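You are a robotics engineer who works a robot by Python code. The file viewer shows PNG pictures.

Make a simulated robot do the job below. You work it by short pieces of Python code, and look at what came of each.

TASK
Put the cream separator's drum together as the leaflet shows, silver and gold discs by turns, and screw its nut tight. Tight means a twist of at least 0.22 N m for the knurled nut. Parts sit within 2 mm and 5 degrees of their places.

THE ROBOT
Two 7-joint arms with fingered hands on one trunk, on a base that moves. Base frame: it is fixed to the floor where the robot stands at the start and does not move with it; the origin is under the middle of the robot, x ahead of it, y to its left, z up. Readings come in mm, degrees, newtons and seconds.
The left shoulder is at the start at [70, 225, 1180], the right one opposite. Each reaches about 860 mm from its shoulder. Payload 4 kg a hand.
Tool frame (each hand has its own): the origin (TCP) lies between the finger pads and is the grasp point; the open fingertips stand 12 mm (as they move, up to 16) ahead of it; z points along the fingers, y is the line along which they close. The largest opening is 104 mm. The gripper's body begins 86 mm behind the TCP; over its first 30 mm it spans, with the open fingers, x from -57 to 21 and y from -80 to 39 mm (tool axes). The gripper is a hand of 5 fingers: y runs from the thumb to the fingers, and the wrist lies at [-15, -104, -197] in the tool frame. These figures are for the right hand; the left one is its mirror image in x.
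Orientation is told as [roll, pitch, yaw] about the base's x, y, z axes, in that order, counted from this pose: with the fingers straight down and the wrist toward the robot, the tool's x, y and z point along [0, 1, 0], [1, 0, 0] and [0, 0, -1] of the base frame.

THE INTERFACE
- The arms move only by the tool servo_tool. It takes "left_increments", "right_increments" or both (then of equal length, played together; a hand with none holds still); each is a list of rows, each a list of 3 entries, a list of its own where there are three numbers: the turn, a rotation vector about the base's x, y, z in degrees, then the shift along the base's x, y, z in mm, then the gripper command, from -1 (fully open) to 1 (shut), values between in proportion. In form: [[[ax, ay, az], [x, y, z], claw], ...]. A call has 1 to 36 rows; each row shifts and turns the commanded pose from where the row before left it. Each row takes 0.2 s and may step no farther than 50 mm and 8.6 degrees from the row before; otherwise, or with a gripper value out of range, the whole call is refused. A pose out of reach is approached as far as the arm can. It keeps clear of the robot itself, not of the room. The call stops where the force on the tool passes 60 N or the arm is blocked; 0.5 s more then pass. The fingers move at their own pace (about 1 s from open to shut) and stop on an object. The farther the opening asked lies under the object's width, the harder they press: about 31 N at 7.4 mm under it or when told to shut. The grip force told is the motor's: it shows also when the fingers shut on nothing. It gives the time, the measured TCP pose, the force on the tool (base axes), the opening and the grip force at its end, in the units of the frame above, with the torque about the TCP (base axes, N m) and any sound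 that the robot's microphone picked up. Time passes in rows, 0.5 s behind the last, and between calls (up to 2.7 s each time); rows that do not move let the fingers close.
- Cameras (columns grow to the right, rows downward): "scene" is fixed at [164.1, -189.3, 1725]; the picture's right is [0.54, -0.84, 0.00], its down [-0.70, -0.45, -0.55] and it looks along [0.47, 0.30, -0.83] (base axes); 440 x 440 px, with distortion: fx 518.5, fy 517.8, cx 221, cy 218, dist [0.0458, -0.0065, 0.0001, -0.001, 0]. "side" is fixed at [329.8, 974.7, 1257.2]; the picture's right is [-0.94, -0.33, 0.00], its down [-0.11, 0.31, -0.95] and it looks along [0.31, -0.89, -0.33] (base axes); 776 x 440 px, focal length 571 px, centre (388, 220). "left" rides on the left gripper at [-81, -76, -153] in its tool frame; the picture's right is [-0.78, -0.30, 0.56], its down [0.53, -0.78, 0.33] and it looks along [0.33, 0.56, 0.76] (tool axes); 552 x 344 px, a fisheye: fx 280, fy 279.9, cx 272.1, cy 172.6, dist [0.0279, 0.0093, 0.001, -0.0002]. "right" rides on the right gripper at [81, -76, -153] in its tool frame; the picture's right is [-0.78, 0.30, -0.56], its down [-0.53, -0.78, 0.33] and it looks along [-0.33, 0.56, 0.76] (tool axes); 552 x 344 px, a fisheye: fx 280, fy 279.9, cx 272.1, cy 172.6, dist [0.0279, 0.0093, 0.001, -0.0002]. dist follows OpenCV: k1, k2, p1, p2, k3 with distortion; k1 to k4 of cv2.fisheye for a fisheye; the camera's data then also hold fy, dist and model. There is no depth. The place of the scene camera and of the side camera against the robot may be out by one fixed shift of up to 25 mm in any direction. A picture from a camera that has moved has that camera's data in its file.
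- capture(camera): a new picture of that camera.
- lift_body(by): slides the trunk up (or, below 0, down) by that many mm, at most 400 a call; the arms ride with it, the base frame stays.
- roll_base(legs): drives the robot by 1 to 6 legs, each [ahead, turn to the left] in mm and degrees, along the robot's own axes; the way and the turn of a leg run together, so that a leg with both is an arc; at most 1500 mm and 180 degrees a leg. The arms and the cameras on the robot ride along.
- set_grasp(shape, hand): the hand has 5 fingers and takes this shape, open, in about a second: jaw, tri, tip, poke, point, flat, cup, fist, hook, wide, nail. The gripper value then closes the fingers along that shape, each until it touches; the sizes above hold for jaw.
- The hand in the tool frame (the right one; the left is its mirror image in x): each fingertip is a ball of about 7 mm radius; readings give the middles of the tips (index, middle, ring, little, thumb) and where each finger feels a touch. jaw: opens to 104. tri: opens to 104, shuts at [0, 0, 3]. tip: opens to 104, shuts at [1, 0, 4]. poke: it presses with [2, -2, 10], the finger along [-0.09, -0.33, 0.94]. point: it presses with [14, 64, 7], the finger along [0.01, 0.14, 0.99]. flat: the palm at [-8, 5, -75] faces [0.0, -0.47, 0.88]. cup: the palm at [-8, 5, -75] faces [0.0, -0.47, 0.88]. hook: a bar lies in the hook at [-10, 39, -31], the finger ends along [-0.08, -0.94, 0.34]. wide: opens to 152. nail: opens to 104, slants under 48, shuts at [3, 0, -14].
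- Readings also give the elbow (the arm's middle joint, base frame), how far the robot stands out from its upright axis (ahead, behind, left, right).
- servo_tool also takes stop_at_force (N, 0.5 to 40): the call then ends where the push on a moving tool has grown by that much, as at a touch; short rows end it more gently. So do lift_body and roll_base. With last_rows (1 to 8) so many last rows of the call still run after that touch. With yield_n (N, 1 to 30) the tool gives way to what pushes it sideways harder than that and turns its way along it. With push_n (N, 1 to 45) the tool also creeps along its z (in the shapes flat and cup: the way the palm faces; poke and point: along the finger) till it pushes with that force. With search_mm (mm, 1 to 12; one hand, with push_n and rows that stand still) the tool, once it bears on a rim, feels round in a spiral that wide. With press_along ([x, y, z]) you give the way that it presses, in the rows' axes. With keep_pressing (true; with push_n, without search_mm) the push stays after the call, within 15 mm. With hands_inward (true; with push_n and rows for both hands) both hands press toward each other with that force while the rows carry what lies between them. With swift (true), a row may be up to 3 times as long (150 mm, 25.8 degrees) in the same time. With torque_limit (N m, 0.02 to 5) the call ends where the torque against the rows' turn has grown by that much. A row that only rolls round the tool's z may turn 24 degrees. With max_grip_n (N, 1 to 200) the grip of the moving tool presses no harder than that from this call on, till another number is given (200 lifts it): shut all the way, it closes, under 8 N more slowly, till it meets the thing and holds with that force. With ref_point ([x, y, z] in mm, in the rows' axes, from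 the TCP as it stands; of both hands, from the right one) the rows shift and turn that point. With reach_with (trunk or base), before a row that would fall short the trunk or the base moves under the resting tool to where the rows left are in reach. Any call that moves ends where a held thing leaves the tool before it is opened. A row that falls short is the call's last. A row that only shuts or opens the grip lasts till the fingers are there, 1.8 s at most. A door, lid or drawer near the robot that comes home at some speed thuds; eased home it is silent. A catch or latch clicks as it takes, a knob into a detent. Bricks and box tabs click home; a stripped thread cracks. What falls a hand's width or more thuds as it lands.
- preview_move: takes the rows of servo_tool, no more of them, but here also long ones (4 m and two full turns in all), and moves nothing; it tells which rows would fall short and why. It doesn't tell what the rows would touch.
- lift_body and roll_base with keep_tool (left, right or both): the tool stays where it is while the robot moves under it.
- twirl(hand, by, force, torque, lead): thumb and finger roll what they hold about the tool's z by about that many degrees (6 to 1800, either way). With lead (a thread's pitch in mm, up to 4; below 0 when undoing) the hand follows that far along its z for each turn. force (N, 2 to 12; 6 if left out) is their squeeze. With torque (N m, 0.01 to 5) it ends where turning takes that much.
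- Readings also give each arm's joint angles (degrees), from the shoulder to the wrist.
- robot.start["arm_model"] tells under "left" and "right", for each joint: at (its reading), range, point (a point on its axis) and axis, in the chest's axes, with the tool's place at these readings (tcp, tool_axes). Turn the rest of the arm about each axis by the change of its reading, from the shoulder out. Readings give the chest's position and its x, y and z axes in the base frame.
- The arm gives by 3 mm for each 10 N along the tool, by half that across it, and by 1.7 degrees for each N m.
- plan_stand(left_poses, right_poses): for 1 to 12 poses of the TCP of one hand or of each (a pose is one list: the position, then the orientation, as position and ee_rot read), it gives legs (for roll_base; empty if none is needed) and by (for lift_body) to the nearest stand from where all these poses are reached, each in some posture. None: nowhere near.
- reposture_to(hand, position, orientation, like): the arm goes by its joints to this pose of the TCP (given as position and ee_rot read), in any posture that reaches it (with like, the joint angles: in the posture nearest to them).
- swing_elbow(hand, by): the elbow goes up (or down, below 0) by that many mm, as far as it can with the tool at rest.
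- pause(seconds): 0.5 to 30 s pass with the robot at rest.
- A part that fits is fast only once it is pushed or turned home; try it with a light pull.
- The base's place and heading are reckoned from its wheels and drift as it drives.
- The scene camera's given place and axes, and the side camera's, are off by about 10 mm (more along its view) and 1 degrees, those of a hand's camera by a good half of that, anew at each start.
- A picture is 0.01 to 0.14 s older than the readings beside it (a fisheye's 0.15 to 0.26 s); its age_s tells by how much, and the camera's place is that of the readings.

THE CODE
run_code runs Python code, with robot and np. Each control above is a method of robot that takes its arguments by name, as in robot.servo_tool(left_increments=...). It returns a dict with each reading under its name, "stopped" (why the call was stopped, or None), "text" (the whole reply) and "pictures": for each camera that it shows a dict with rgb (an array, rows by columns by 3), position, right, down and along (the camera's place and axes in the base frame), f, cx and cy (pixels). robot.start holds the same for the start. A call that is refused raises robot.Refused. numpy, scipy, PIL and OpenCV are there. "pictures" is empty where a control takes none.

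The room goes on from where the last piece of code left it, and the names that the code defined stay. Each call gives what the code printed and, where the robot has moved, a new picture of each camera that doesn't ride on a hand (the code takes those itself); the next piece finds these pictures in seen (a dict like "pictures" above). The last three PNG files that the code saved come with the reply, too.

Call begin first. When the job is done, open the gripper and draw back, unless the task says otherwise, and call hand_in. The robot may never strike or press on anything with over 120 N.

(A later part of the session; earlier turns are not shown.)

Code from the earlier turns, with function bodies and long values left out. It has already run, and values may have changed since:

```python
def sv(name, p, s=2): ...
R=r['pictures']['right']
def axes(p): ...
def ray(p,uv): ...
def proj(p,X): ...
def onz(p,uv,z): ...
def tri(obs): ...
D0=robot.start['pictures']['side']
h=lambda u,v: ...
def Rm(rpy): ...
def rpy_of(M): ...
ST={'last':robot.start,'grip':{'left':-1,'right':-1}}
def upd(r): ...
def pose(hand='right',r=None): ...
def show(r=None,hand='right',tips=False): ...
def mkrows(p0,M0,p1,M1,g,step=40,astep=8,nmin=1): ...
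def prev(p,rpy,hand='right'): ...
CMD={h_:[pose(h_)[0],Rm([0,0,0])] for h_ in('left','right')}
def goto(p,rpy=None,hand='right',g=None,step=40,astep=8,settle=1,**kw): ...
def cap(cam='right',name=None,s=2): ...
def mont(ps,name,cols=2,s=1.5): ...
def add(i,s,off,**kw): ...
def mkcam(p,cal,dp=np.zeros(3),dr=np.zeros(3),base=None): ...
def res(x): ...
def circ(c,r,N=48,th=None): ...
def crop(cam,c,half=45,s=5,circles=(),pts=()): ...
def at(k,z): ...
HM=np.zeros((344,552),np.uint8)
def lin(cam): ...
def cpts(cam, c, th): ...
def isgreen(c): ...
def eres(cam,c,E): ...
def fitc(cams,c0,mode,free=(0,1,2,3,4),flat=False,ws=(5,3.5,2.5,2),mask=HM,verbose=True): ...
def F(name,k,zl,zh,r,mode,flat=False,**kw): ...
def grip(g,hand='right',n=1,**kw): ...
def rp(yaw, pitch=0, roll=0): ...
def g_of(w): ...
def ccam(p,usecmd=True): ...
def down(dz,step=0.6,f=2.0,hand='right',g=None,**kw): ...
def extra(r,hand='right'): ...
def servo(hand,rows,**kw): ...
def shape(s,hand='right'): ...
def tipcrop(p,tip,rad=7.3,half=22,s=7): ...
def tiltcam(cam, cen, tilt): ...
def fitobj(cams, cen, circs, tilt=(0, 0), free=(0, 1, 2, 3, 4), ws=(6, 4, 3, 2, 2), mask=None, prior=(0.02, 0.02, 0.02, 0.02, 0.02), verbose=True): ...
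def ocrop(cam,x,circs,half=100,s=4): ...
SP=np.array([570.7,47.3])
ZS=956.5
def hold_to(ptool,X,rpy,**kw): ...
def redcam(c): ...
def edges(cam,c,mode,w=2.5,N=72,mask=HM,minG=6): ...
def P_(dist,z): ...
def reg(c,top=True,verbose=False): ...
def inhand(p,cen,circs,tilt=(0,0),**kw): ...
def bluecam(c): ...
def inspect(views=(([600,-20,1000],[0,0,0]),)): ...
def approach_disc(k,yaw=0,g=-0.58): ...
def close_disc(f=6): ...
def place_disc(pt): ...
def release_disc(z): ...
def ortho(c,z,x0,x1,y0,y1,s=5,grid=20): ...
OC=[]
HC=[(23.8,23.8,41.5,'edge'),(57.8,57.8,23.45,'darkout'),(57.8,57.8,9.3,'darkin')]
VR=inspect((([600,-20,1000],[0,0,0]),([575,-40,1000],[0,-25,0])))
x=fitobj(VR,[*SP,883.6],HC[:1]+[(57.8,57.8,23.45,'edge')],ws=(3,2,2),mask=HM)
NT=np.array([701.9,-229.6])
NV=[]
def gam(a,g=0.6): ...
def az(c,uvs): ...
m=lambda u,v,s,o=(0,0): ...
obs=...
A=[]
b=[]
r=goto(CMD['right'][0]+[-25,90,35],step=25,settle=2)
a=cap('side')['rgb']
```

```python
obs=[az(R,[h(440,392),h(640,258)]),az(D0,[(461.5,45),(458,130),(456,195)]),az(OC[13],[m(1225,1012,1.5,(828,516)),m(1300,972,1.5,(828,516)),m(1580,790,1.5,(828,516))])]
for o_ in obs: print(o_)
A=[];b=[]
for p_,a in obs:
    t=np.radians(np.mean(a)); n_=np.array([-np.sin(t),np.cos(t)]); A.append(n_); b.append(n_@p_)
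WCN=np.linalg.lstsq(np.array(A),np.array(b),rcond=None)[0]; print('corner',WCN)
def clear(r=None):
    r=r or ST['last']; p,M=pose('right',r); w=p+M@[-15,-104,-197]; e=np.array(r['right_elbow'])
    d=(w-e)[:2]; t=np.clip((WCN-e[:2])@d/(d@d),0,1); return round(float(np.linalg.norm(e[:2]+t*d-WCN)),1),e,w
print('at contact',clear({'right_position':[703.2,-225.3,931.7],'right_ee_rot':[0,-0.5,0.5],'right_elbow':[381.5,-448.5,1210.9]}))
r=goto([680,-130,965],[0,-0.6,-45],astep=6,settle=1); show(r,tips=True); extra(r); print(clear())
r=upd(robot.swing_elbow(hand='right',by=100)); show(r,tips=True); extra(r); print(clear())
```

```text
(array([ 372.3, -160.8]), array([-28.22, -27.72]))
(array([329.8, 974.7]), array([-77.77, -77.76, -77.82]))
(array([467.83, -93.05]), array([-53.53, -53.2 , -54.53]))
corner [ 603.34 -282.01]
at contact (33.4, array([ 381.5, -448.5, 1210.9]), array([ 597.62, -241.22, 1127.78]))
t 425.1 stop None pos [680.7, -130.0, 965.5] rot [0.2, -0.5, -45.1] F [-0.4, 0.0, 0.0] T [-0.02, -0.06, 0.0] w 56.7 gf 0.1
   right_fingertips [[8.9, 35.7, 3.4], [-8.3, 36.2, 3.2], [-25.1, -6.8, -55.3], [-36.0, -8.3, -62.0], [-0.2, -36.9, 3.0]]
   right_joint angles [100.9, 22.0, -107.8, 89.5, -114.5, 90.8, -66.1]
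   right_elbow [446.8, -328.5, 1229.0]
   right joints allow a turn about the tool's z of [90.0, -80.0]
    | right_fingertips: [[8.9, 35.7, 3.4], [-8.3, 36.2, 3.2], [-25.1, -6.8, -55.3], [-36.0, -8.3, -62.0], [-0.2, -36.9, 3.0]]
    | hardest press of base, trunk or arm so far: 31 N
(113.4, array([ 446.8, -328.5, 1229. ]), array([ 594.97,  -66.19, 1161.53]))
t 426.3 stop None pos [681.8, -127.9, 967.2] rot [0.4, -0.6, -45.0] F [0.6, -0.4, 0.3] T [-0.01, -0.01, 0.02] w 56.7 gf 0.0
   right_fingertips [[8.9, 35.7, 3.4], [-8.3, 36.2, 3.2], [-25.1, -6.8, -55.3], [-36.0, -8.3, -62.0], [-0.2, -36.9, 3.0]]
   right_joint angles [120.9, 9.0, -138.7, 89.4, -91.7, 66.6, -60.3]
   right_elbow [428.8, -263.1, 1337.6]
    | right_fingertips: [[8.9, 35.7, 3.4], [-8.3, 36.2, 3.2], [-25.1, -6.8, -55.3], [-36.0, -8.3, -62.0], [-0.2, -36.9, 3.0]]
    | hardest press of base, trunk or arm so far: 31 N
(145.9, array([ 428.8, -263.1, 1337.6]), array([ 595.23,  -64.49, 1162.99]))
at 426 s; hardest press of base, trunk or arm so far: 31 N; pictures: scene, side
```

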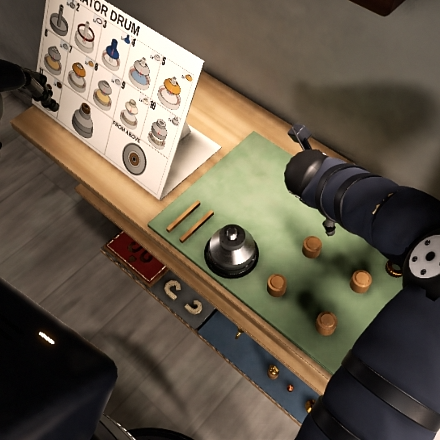

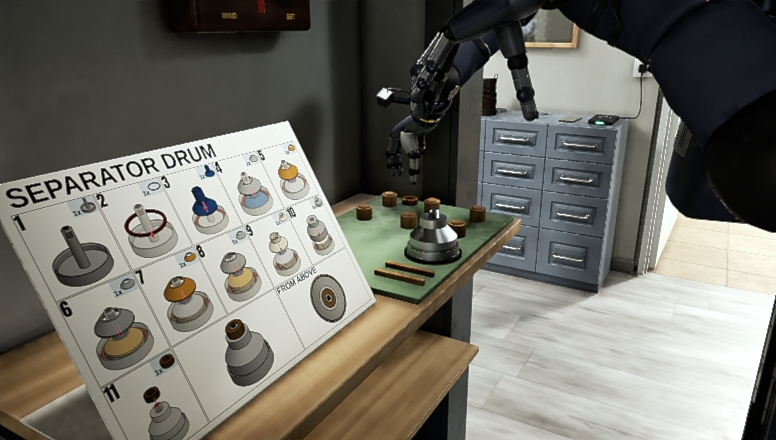

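```python
o=[-5,-0.6,-45]; tp=np.array([0,0.4,3.45]); NT=np.array([701.4,-229.4])
ok=True
for X in ([690,-170,945],[697,-200,935],[*NT,925],[*NT,903]):
    r=hold_to(tp,X,o,g=0.03,step=6,astep=3,stop_at_force=3,settle=1); show(r); cl=clear(); print(cl,r['chest position'],'LEANT' if 'leant' in r['text'] else '')
    if r['stopped'] or cl[0]<62 or 'leant' in r['text']: ok=False; break
NC=[(12.3,12.3,18,'darkout'),(12.3,12.3,8.9,'darkin')]
p=cap(); c=ccam(p); x=fitobj([c],[*NT,872],NC,free=(0,1),ws=(4,2,2))
sv('a',gam(ocrop(c,x,NC,110),0.7),1)
```

```text
t 428.6 stop None pos [691.8, -169.2, 948.8] rot [-4.9, -0.8, -45.0] F [-0.2, -0.3, -0.4] T [-0.01, 0.01, -0.03] w 50.9 gf 0.1
(110.3, array([ 440.2, -305.6, 1285.6]), array([ 617.65,  -92.39, 1144.89])) [69.0, -0.6, 1179.5] 
t 430.4 stop None pos [699.4, -198.7, 938.3] rot [-4.9, -0.7, -45.0] F [0.2, -1.3, -0.1] T [-0.02, 0.04, -0.01] w 50.9 gf 0.0
(89.7, array([ 437.7, -333.4, 1270.4]), array([ 625.49, -122.13, 1134.58])) [69.2, -0.8, 1179.1] 
t 432.3 stop None pos [701.7, -228.1, 928.6] rot [-4.9, -0.8, -45.0] F [-0.2, -0.7, -0.4] T [0.02, 0.0, 0.01] w 50.9 gf 0.0
(70.6, array([ 434.2, -361.7, 1248.9]), array([ 627.55, -151.29, 1124.69])) [68.8, -0.6, 1176.5] 
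t 433.5 stop None pos [701.2, -227.9, 906.3] rot [-4.9, -0.8, -45.0] F [-0.3, -0.5, 0.3] T [-0.01, -0.02, -0.03] w 50.9 gf 0.0
(70.7, array([ 439.6, -356.5, 1239.2]), array([ 627.05, -151.09, 1102.39])) [69.2, -0.8, 1176.5] 
[ 700.45 -229.23  872.      0.      0.  ] n [78, 93] mad 0.64
at 434 s; hardest press of base, trunk or arm so far: 31 N; pictures: scene, side, a.png
```

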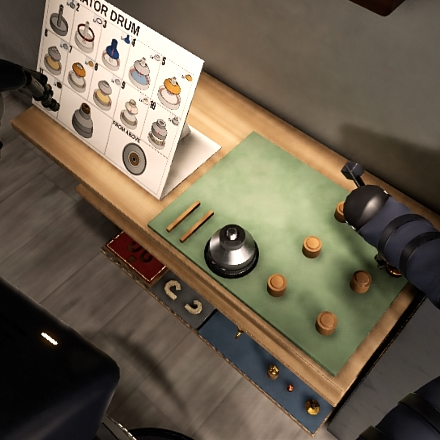

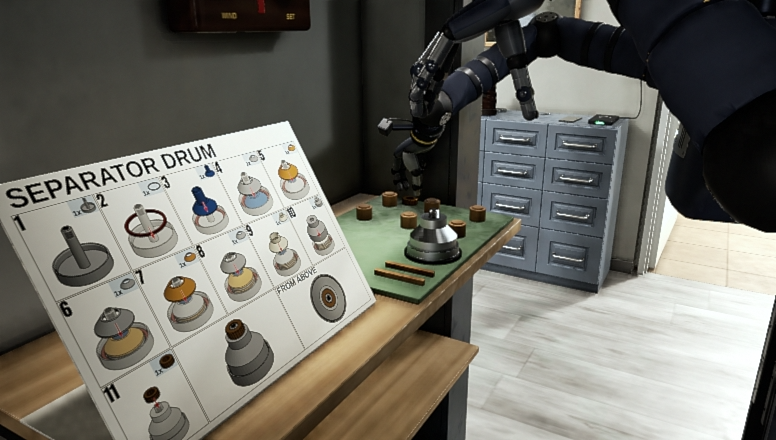

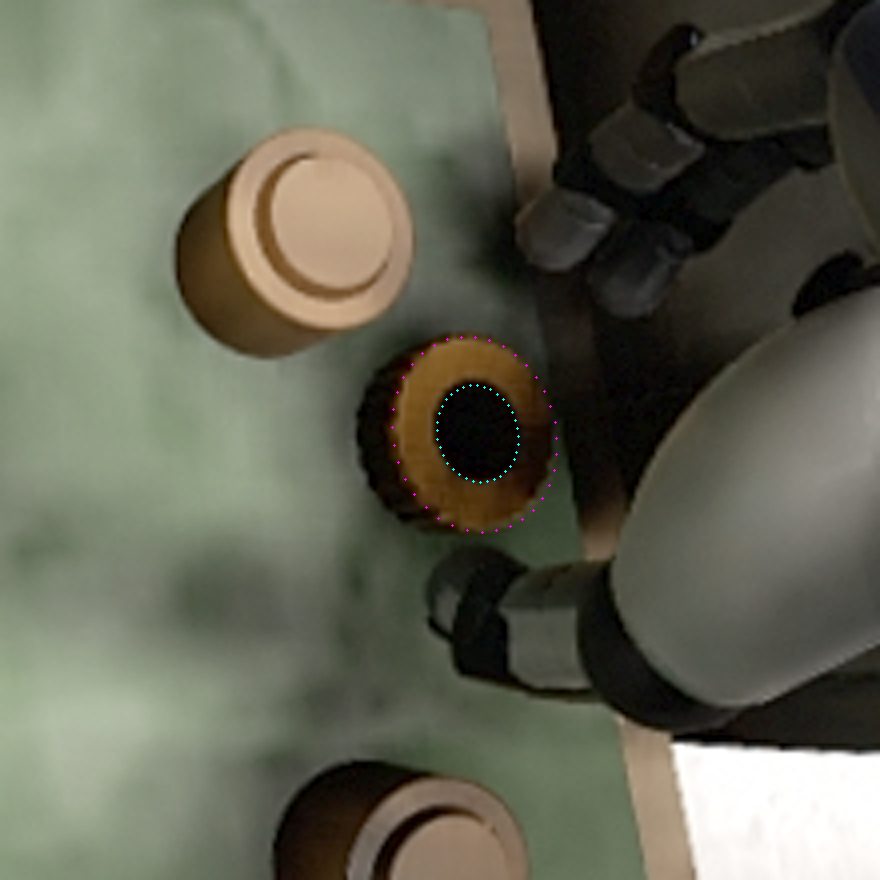

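```python
for cs in ([NV[0]],[NV[1]],[c]):
    fitc(cs,[*NT,884.3,884.3,18],'darkout',flat=True,free=(0,1,4),ws=(4,2,2),mask=None); fitc(cs,[*NT,884.3,884.3,8.9],'darkin',flat=True,free=(0,1,4),ws=(4,2,2),mask=None)
NT=np.array([701.0,-228.9])
r=hold_to(tp,[*NT,881.6],o,step=1.5,stop_at_force=2,settle=1); show(r); extra(r); print(clear())
r=grip(1,n=3,max_grip_n=7.5); show(r); extra(r)
p0_=cap()
r=goto(CMD['right'][0]+[0,0,10],step=2,settle=2); show(r); extra(r); print(clear())
p=cap(); c=ccam(p)
mont([gam(crop(ccam(q),q['tcp'],70,6),0.7) for q in (p0_,p)],'a',2,1)
```

```text
[ 701.89 -228.67  884.3   884.3    17.29] n 68 views 1 mad 0.12
[ 702.04 -228.67  884.3   884.3     9.45] n 75 views 1 mad 0.13
[ 700.06 -228.93  884.3   884.3    17.1 ] n 75 views 1 mad 0.14
[ 700.21 -228.96  884.3   884.3     9.37] n 75 views 1 mad 0.07
[ 700.32 -229.44  884.3   884.3    17.71] n 52 views 1 mad 0.24
[ 701.1  -229.25  884.3   884.3     9.55] n 61 views 1 mad 0.11
t 436.9 stop None pos [700.9, -227.4, 885.9] rot [-4.9, -0.8, -45.0] F [-0.1, -0.6, -0.6] T [-0.01, 0.02, -0.02] w 50.9 gf 0.1
    | right_fingertips: [[9.0, 32.4, 4.3], [-7.7, 32.2, 4.6], [-24.5, -7.1, -55.1], [-37.6, -7.7, -60.6], [0.2, -32.8, 2.7]]
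    | hardest press of base, trunk or arm so far: 31 N
(71.2, array([ 441.2, -354.1, 1225.6]), array([ 626.75, -150.59, 1081.99]))
t 438.6 stop None pos [700.6, -227.2, 885.9] rot [-4.9, -0.7, -45.0] F [-1.0, 0.1, -0.7] T [0.05, 0.02, 0.02] w 29.8 gf 6.4
    | right_mean force: [0.05, -0.11, 0.09]
    | right_fingertips: [[8.5, 20.3, 4.4], [-7.7, 21.0, 3.8], [-24.6, -6.2, -59.9], [-36.1, -7.7, -65.7], [-0.7, -23.7, 3.8]]
    | right_touch: [[5.7, 16.5, 4.2], [-5.8, 17.0, 3.5], -, -, [0.1, -17.7, 3.1]]
    | hardest press of base, trunk or arm so far: 31 N
t 440.3 stop None pos [701.4, -229.1, 895.4] rot [-4.9, -0.7, -45.0] F [-0.2, -0.1, -0.9] T [-0.01, -0.02, -0.02] w 29.9 gf 8.1
    | right_mean force: [-0.16, 0.01, -0.73]
    | right_fingertips: [[8.4, 20.6, 4.2], [-8.4, 20.6, 4.1], [-24.6, -3.7, -65.4], [-37.4, -6.4, -71.4], [-0.6, -23.6, 3.2]]
    | right_touch: [[6.0, 16.5, 4.0], [-7.3, 17.2, 4.0], -, -, [-0.2, -17.7, 3.3]]
    | hardest press of base, trunk or arm so far: 31 N
(70.8, array([ 438.1, -355.2, 1232.6]), array([ 627.49, -152.53, 1091.68]))
at 440 s; hardest press of base, trunk or arm so far: 31 N; pictures: scene, side, a.png
```

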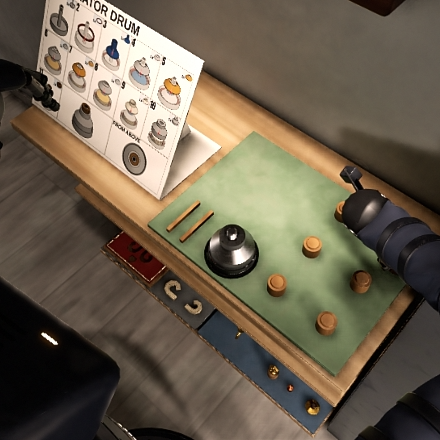

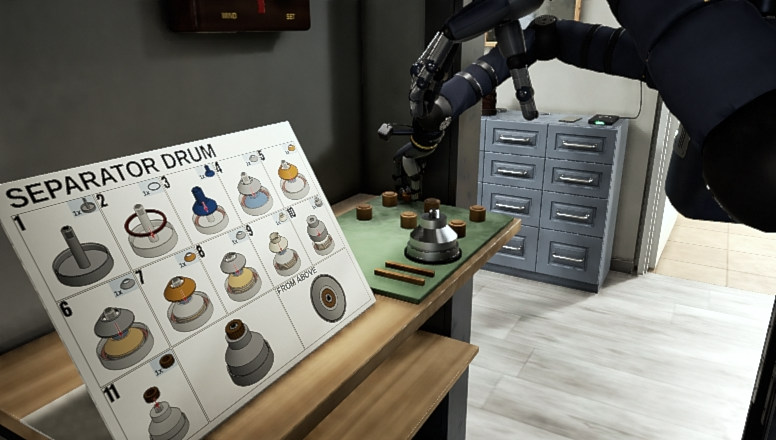

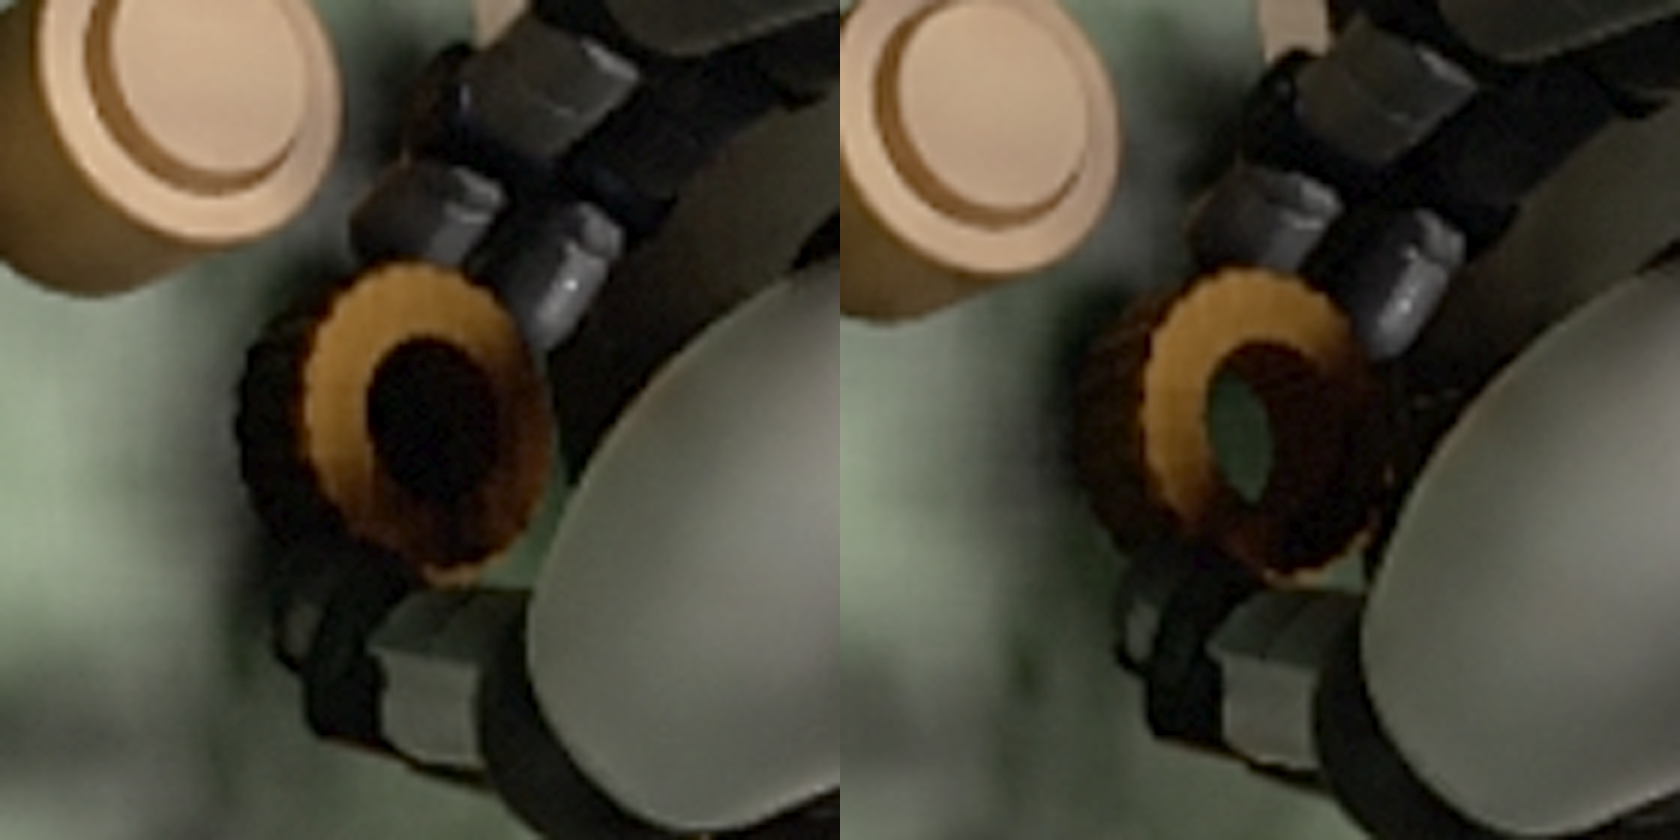

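```python
pt=Rm(o).T@np.array([0,0,-10.0])+np.array([0,0.4,3.45]); print(pt)
for X in ([701,-226,915],[695,-180,945],[670,-100,985]):
    r=hold_to(pt,X,o,step=10,settle=0); print(clear()[0],r['stopped'],'LEANT' if 'leant' in r['text'] else '')
o=[-5,-0.7,0]
r=hold_to(pt,[*SP,985],o,step=20,astep=6); r=hold_to(pt,[*SP,962],o,step=6,settle=2); show(r,tips=True)
p=cap(); c=ccam(p); q=reg(c,top=False,verbose=True)
NC=[(12.3,12.3,17.4,'edge'),(12.3,12.3,9.45,'edge')]
x=fitobj([q],[*SP,962],NC,ws=(3,2,2),prior=(0.1,0.1,1,0.3,0.3))
sv('a',gam(crop(q,[*SP,955],80,6,[(x[:3]+[0,0,12.3],17.4),(x[:3]+[0,0,12.3],9.45),(x[:3],17.8),((*SP,ZS),7),((*SP,941.4),23.45)]),0.7),1)
s_=cap('side'); sv('c',s_['rgb'][165:275,380:490],7)
```

```text
[ 0.87  0.3  13.41]
72.6 None 
96.0 None 
134.3 None 
t 449.1 stop None pos [570.4, 48.4, 976.6] rot [-5.0, -0.6, -0.2] F [1.1, 0.4, -0.6] T [0.01, -0.01, -0.01] w 29.8 gf 7.7
   right_mean force [0.11, -0.12, -0.81]
   right_fingertips [[8.4, 20.6, 4.2], [-8.4, 20.6, 4.1], [-24.6, -3.7, -65.4], [-37.4, -6.4, -71.4], [0.2, -22.7, 3.3]]
   right_touch [[5.6, 15.5, 4.2], [-6.4, 17.3, 3.5], None, None, [-0.1, -18.5, 4.0]]
   right_joint angles [110.8, 5.4, -111.6, 104.1, -111.8, 76.7, -77.6]
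   right_elbow [451.7, -236.7, 1288.2]
   right joints allow a turn about the tool's z of [110.0, -70.0]
[571.25  46.85   0.     0.     0.  ] n [67] mad 0.11
[571.01  46.7  963.25  -0.43   2.94] n [102, 37] mad 0.29
at 449 s; hardest press of base, trunk or arm so far: 31 N; pictures: scene, side, a.png, c.png
```

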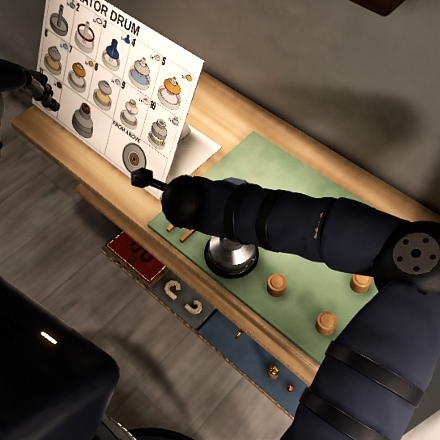

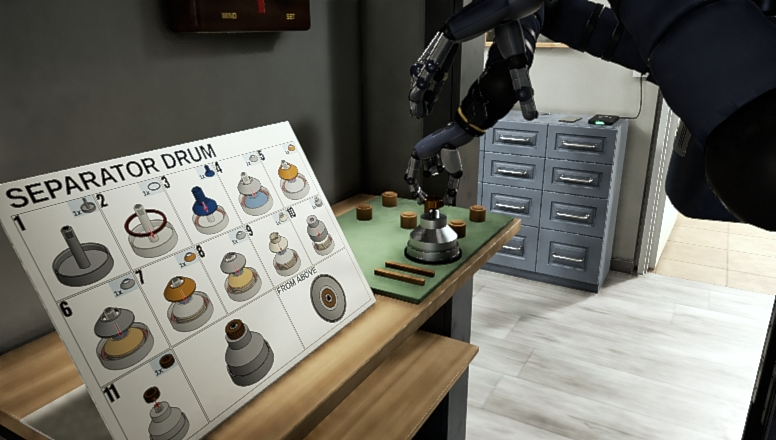

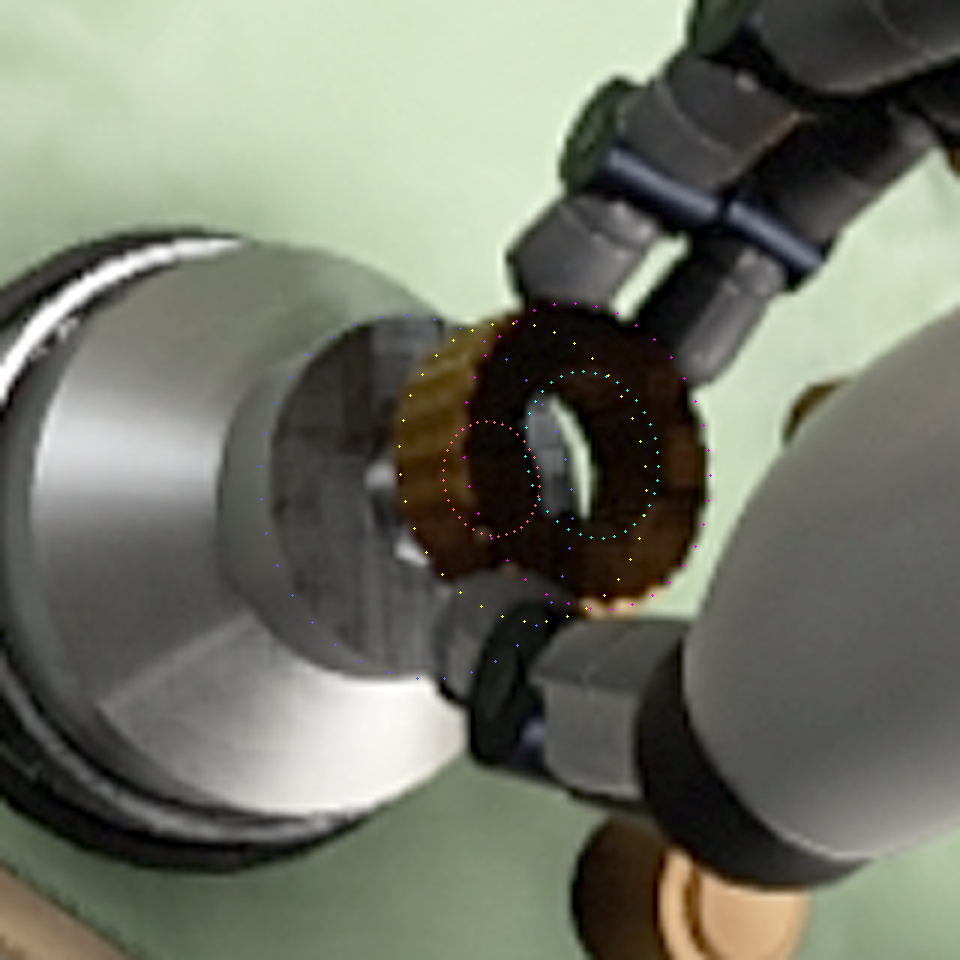

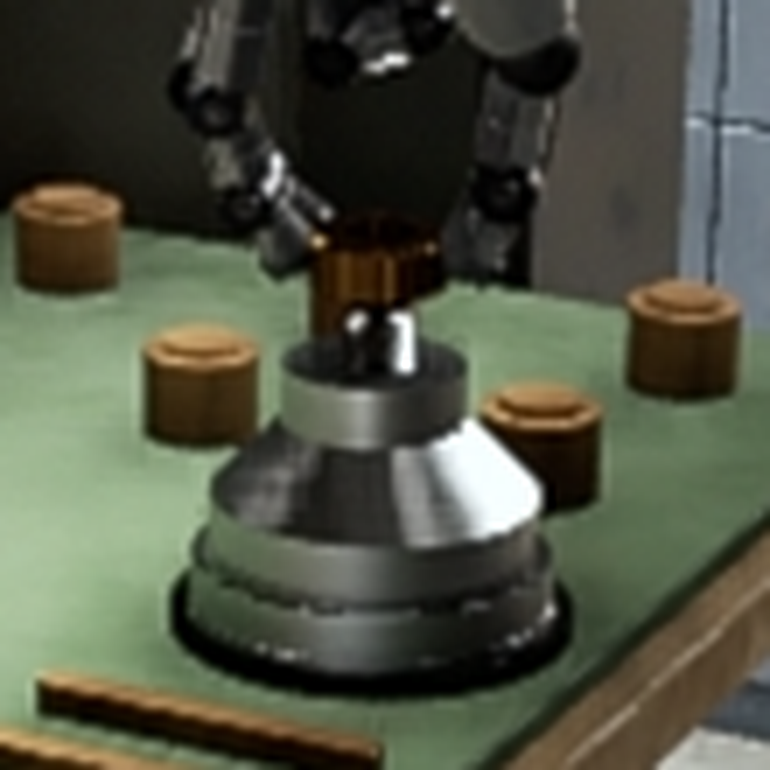

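```python
SA=np.array([570.2,47.1])
nm=np.array([-0.3,-0.1,3.6])     # nut axis at the height of the tips, tool frame
def nut_at(z,yaw,**kw): return hold_to(nm,[*SA,z+10],[-5,-0.7,yaw],**kw)
for yw in (15,30,45,55): r=nut_at(963,yw,astep=8,settle=0)
r=nut_at(961,55,step=1,settle=2); show(r,tips=True)
p=cap(); c=ccam(p); q=reg(c,top=False,verbose=True)
x=fitobj([q],[*SP,961],NC,ws=(3,2,2),prior=(0.1,0.1,2,1,1))
r=down(12,0.4,2); show(r); extra(r); print('nut bottom',r['right_position'][2]-13.5)
p=cap(); c=ccam(p)
mont([gam(crop(q,[*SP,955],70,6,[(x[:3]+[0,0,12.3],17.4),(x[:3]+[0,0,12.3],9.45)]),0.7),gam(crop(c,[*SP,955],70,6),0.7)],'a',2,1)
s_=cap('side'); sv('c',s_['rgb'][175:255,395:475],9)
```

```text
t 453.2 stop None pos [570.5, 47.2, 974.6] rot [-5.1, -0.4, 54.9] F [0.7, 0.1, -0.2] T [-0.02, 0.0, 0.01] w 29.8 gf 7.0
   right_mean force [-0.35, -0.12, -1.36]
   right_fingertips [[8.4, 20.6, 4.2], [-8.4, 20.6, 4.1], [-24.6, -3.7, -65.4], [-37.4, -6.4, -71.4], [-1.1, -23.2, 2.4]]
   right_touch [[5.8, 16.3, 4.2], [-6.0, 17.4, 4.3], None, None, [-1.7, -17.7, 3.0]]
   right_joint angles [109.6, 20.2, -114.2, 107.3, -107.3, 39.8, -137.1]
   right_elbow [440.6, -320.2, 1280.3]
   right joints allow a turn about the tool's z of [350.0, -10.0]
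[571.5   47.52   0.     0.     0.  ] n [66] mad 0.09
[572.37  47.09 960.96  -0.36   0.39] n [110, 9] mad 0.23
t 459.5 stop None pos [570.4, 48.6, 962.2] rot [-5.2, -0.4, 54.9] F [-0.8, -0.8, -1.4] T [0.04, 0.01, -0.02] w 29.8 gf 7.5
    | right_fingertips: [[8.4, 20.6, 4.2], [-8.4, 20.6, 4.1], [-24.6, -3.7, -65.4], [-37.4, -6.4, -71.4], [-1.1, -23.2, 2.4]]
    | right_touch: [[6.1, 16.1, 3.4], [-6.1, 16.9, 3.7], -, -, [-1.0, -17.7, 2.7]]
    | hardest press of base, trunk or arm so far: 31 N
nut bottom 948.7
at 460 s; hardest press of base, trunk or arm so far: 31 N; pictures: scene, side, a.png, c.png
```

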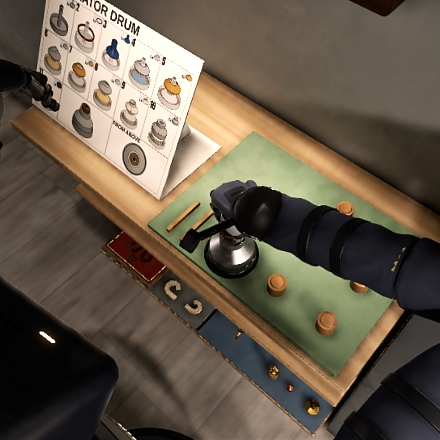

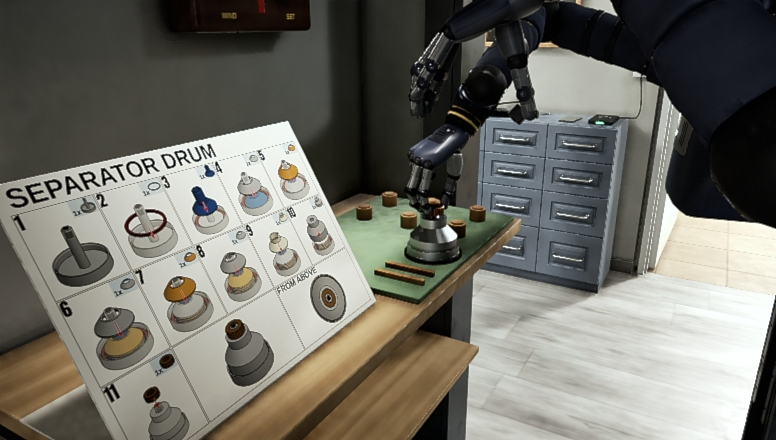

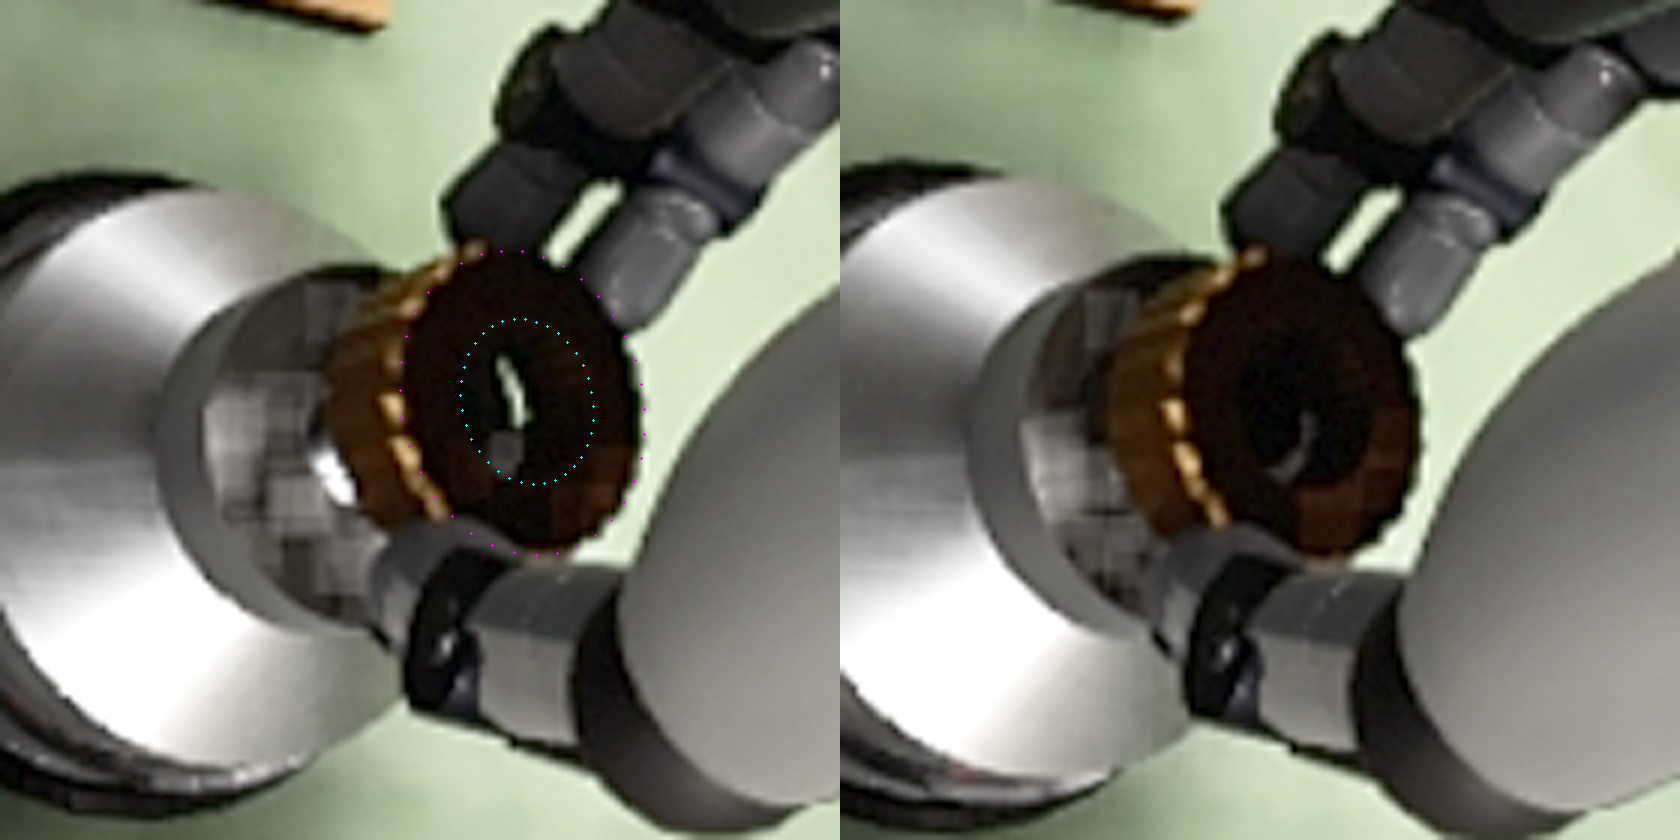

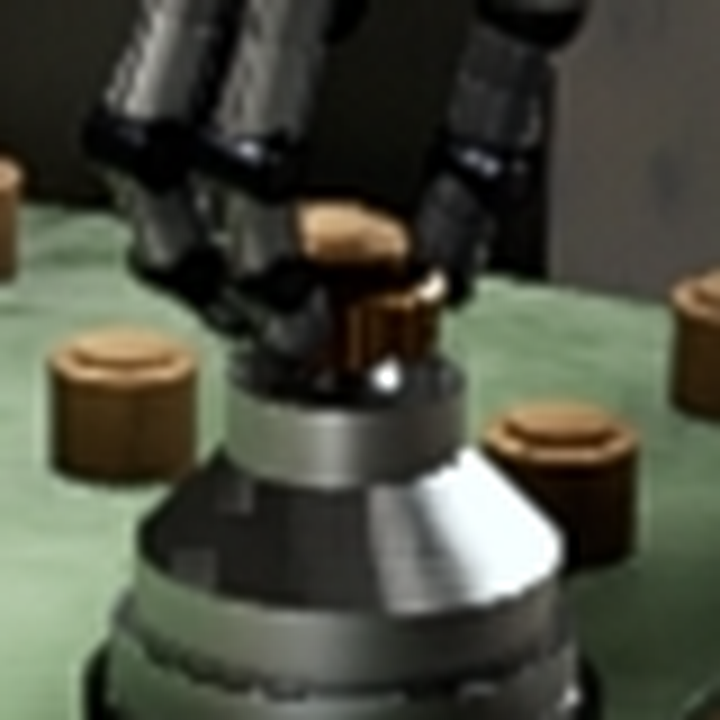

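```python
r=down(9,0.3,2); show(r); extra(r); print('nut bottom',r['right_position'][2]-13.5, CMD['right'][0])
r=upd(robot.pause(seconds=0.8)); show(r); extra(r)
p=cap(); c=ccam(p); sv('a',gam(crop(c,[*SP,950],70,6),0.7),1)
s_=cap('side'); sv('c',s_['rgb'][175:255,395:475],9)
```

```text
t 460.2 stop stopped in row 1 (right hand): the force on the tool changed by as much as was asked; the commanded pose now lies on the row's line, as far along as the tool got pos [569.8, 48.1, 961.2] rot [-5.2, -0.4, 54.9] F [-0.6, -0.2, -2.3] T [0.02, 0.02, -0.02] w 29.6 gf 7.5
    | right_fingertips: [[8.4, 20.6, 4.2], [-8.4, 20.6, 4.1], [-24.6, -3.7, -65.4], [-37.4, -6.4, -71.4], [-1.2, -24.4, 2.1]]
    | right_touch: [[6.6, 16.4, 3.9], [-5.9, 16.4, 3.5], -, -, [-0.9, -18.1, 3.1]]
    | hardest press of base, trunk or arm so far: 31 N
    | stopped in row 1 (right hand): the force on the tool changed by as much as was asked; the commanded pose now lies on the row's line, as far along as the tool got
nut bottom 947.7 [569.4   47.84 960.7 ]
t 461.0 stop None pos [569.8, 48.1, 961.3] rot [-5.2, -0.4, 54.9] F [-0.8, -0.4, -1.7] T [-0.03, -0.02, 0.02] w 29.6 gf 8.2
    | right_mean force: [-0.96, -0.43, -2.51]
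    | right_fingertips: [[8.4, 20.6, 4.2], [-8.4, 20.6, 4.1], [-24.6, -3.7, -65.4], [-37.4, -6.4, -71.4], [0.1, -24.6, 3.3]]
    | right_touch: [[5.8, 16.0, 3.7], [-4.8, 15.4, 4.6], -, -, [-1.1, -18.7, 3.1]]
    | hardest press of base, trunk or arm so far: 31 N
at 461 s; hardest press of base, trunk or arm so far: 31 N; pictures: scene, side, a.png, c.png
```

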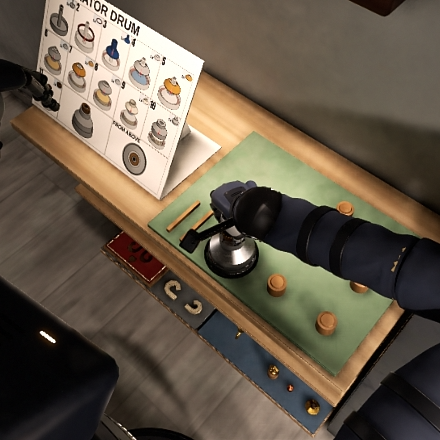

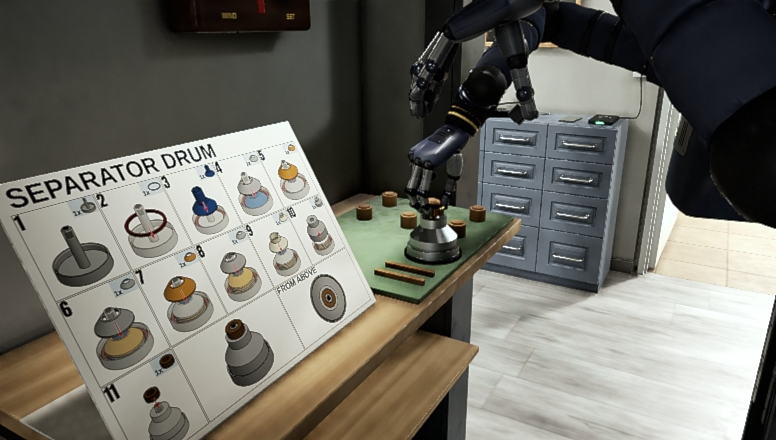

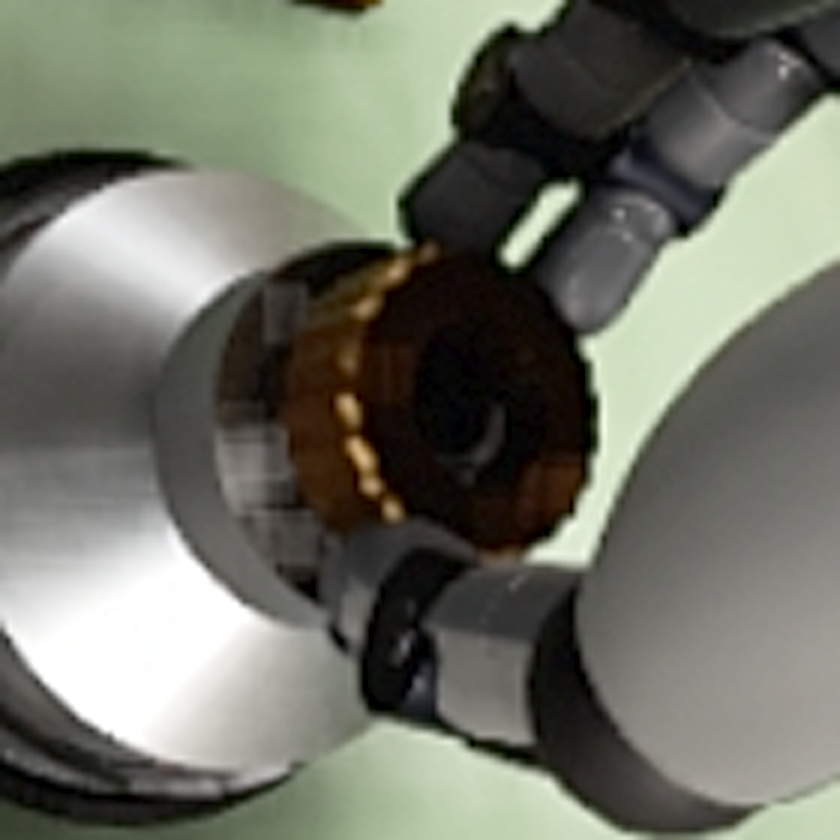

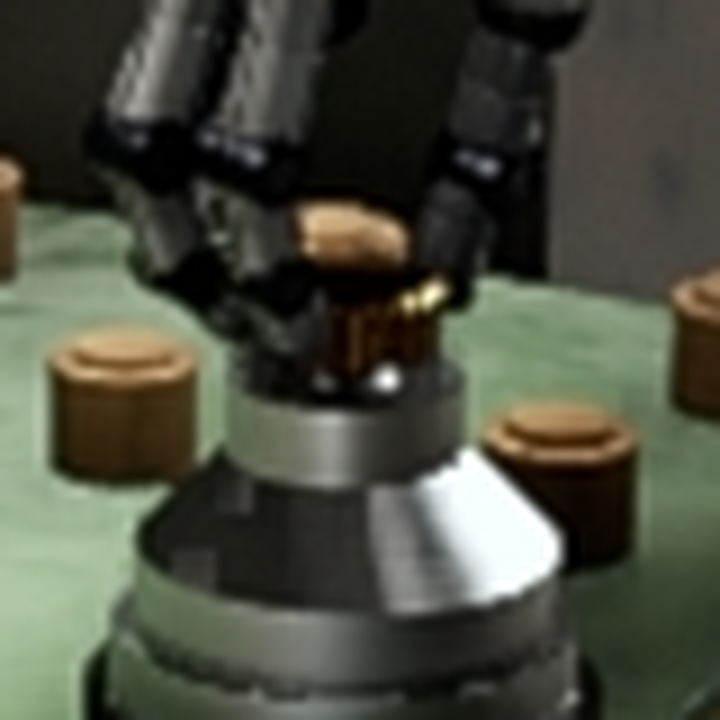

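```python
def turn(deg,dz=0,step=6,lim=0.15,still=3,**kw):
    n=int(np.ceil(abs(deg)/step)); g=ST['grip']['right']
    r=servo('right',[[[0,0,deg/n],[0,0,dz/n],g]]*n+[[[0,0,0],[0,0,0],g]]*still,torque_limit=lim,**kw)
    print('yaw',r['right_ee_rot'],'pos',r['right_position'],'cmdz',round(CMD['right'][0][2],1),'F',r.get('right_mean force',r['right_wrist_force']),'T',r['right_torque'],'w',r['right_gripper_width'],'stop',r['stopped'],[l for l in r['text'].split('\n') if 'sound' in l.lower() or 'leant' in l or 'hear' in l])
    return r
r=servo('right',[[[0,0,0],[0,0,-0.5],1]]*3+[[[0,0,0],[0,0,0],1]]*3); show(r); extra(r)
ims=[]
for i in range(3):
    r=turn(-45,-0.3,lim=0.12)
    p=cap(); ims.append(gam(crop(ccam(p),[*SP,950],60,4),0.7))
    if r['stopped']: break
show(r,tips=True)
mont(ims,'a',3,1)
s_=cap('side'); sv('c',s_['rgb'][175:255,395:475],9)
```

```text
t 462.3 stop None pos [569.8, 48.1, 960.9] rot [-5.2, -0.4, 54.9] F [-1.9, -1.2, -0.5] T [0.05, 0.01, -0.01] w 29.6 gf 7.8
    | right_mean force: [-1.13, -0.96, -0.72]
    | right_fingertips: [[8.4, 20.6, 4.2], [-8.4, 20.6, 4.1], [-24.6, -3.7, -65.4], [-37.4, -6.4, -71.4], [-1.6, -24.5, 3.2]]
    | right_touch: [[6.5, 16.6, 3.7], [-6.3, 16.7, 4.1], -, -, [-0.3, -17.9, 3.4]]
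    | hardest press of base, trunk or arm so far: 31 N
yaw [-4.8, -0.6, 10.0] pos [571.3, 47.8, 961.4] cmdz 959.5 F [0.36, -0.4, 0.71] T [-0.03, -0.02, 0.01] w 29.6 stop None []
yaw [-5.0, -0.7, -35.3] pos [571.2, 47.5, 961.2] cmdz 959.2 F [2.15, -1.28, 0.81] T [-0.03, -0.04, 0.03] w 29.8 stop None []
yaw [-5.0, -0.9, -80.3] pos [570.7, 45.9, 960.4] cmdz 958.9 F [2.32, -1.82, 0.26] T [0.0, 0.01, 0.0] w 30.3 stop None []
t 469.2 stop None pos [570.7, 45.9, 960.4] rot [-5.0, -0.9, -80.3] F [2.3, -2.2, 0.4] T [0.0, 0.01, 0.0] w 30.3 gf 7.2
   right_mean force [2.32, -1.82, 0.26]
   right_fingertips [[8.6, 20.7, 3.9], [-8.0, 21.2, 4.0], [-24.6, -3.7, -65.4], [-37.4, -6.4, -71.4], [-0.4, -22.5, 1.9]]
   right_touch [[5.9, 16.9, 3.1], [-6.1, 16.6, 3.8], None, None, [0.2, -17.3, 3.3]]
   right_joint angles [96.0, -12.1, -103.2, 65.0, -90.7, 115.8, -27.8]
   right_elbow [455.6, -136.3, 1209.7]
   right joints allow a turn about the tool's z of [30.0, -140.0]
at 469 s; hardest press of base, trunk or arm so far: 31 N; pictures: scene, side, a.png, c.png
```

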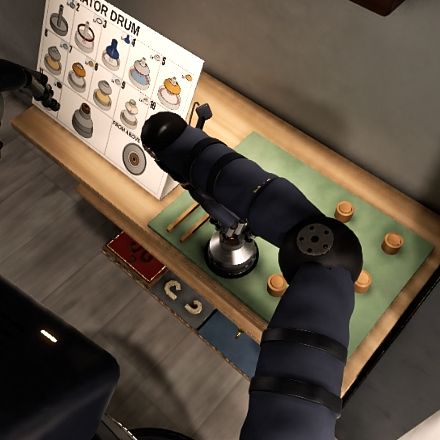

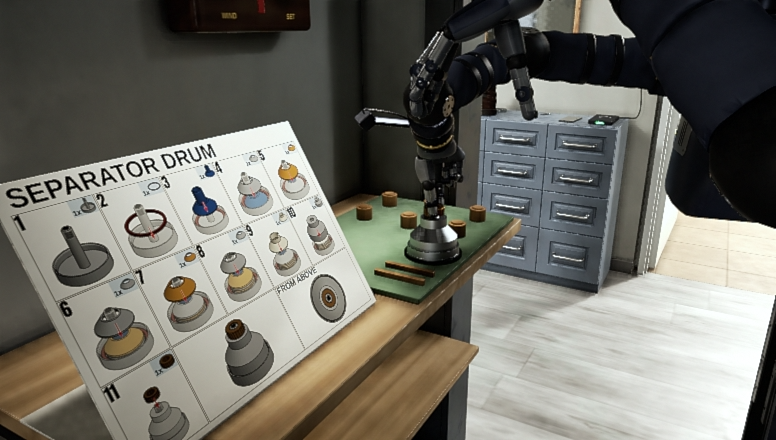

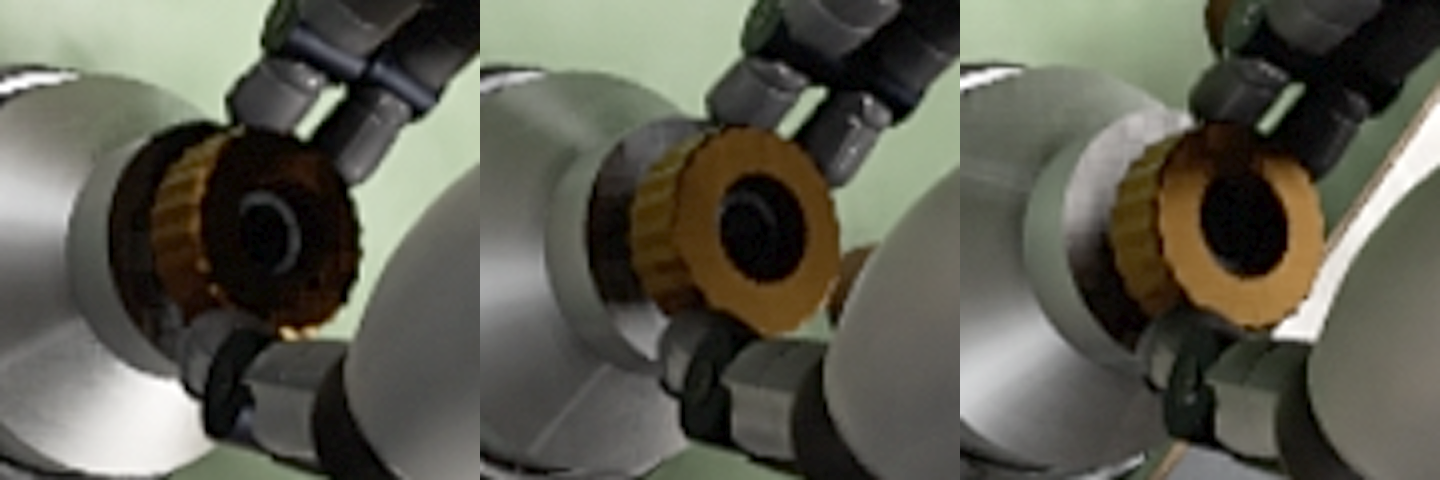

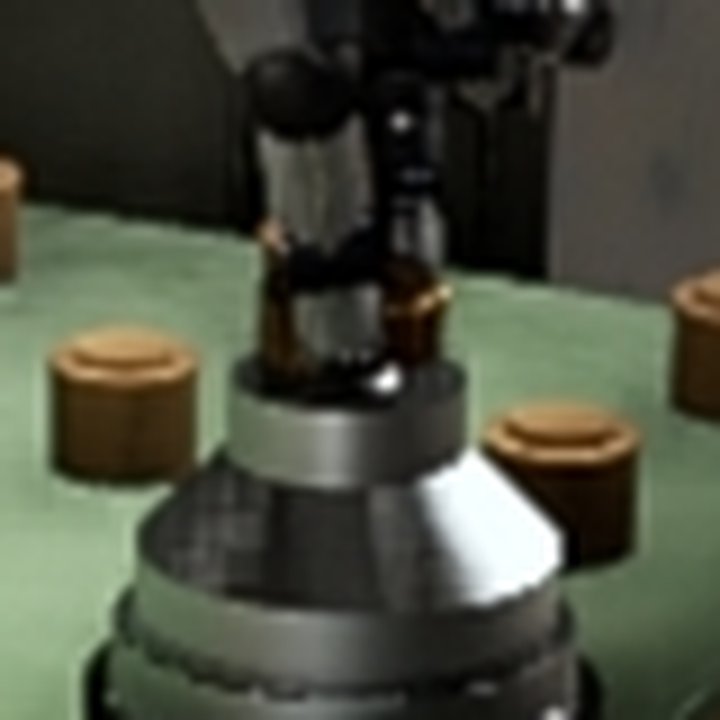

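```python
r=grip(0.05,n=3); show(r)
r=goto(CMD['right'][0]+[0,0,30],step=10)
r=goto([590,10,995],[0,0,0],astep=8)
def nutcheck(z,views=(([600,-20,1000],[0,0,0]),([560,-20,995],[0,-30,0]))):
    VR=[]
    for P,o_ in views:
        r=goto(P,o_,settle=2); VR.append(reg(ccam(cap()),top=False))
    xh=fitobj(VR,[*SP,884],HC[:1]+[(57.8,57.8,23.45,'edge')],ws=(3,2,2),mask=HM)
    xn=fitobj(VR,[*SP,z],NC,ws=(3,2,2),mask=HM)
    mont([gam(crop(q,[*SP,945],50,8,[(xn[:3]+[0,0,12.3],17.4),(xn[:3]+[0,0,12.3],9.45),(xn[:3],17.8),((*SP,ZS),5.3),(xh[:3]+[0,0,57.8],23.45)]),0.7) for q in VR],'a',2,1)
    s_=cap('side'); sv('c',gam(s_['rgb'][185:245,403:463],0.8),12); return VR
VR=nutcheck(946.5)
```

```text
t 470.9 stop None pos [570.5, 46.4, 960.4] rot [-5.0, -0.8, -80.1] F [0.6, -0.4, 0.9] T [-0.01, -0.02, 0.01] w 49.2 gf 0.1
[571.04  46.57 884.26  -0.06  -0.03] n [89, 120, 98, 93] mad 0.24
[570.75  47.13 948.82   0.43   1.57] n [98, 113, 108, 89] mad 0.26
at 477 s; hardest press of base, trunk or arm so far: 31 N; pictures: scene, side, a.png, c.png
```

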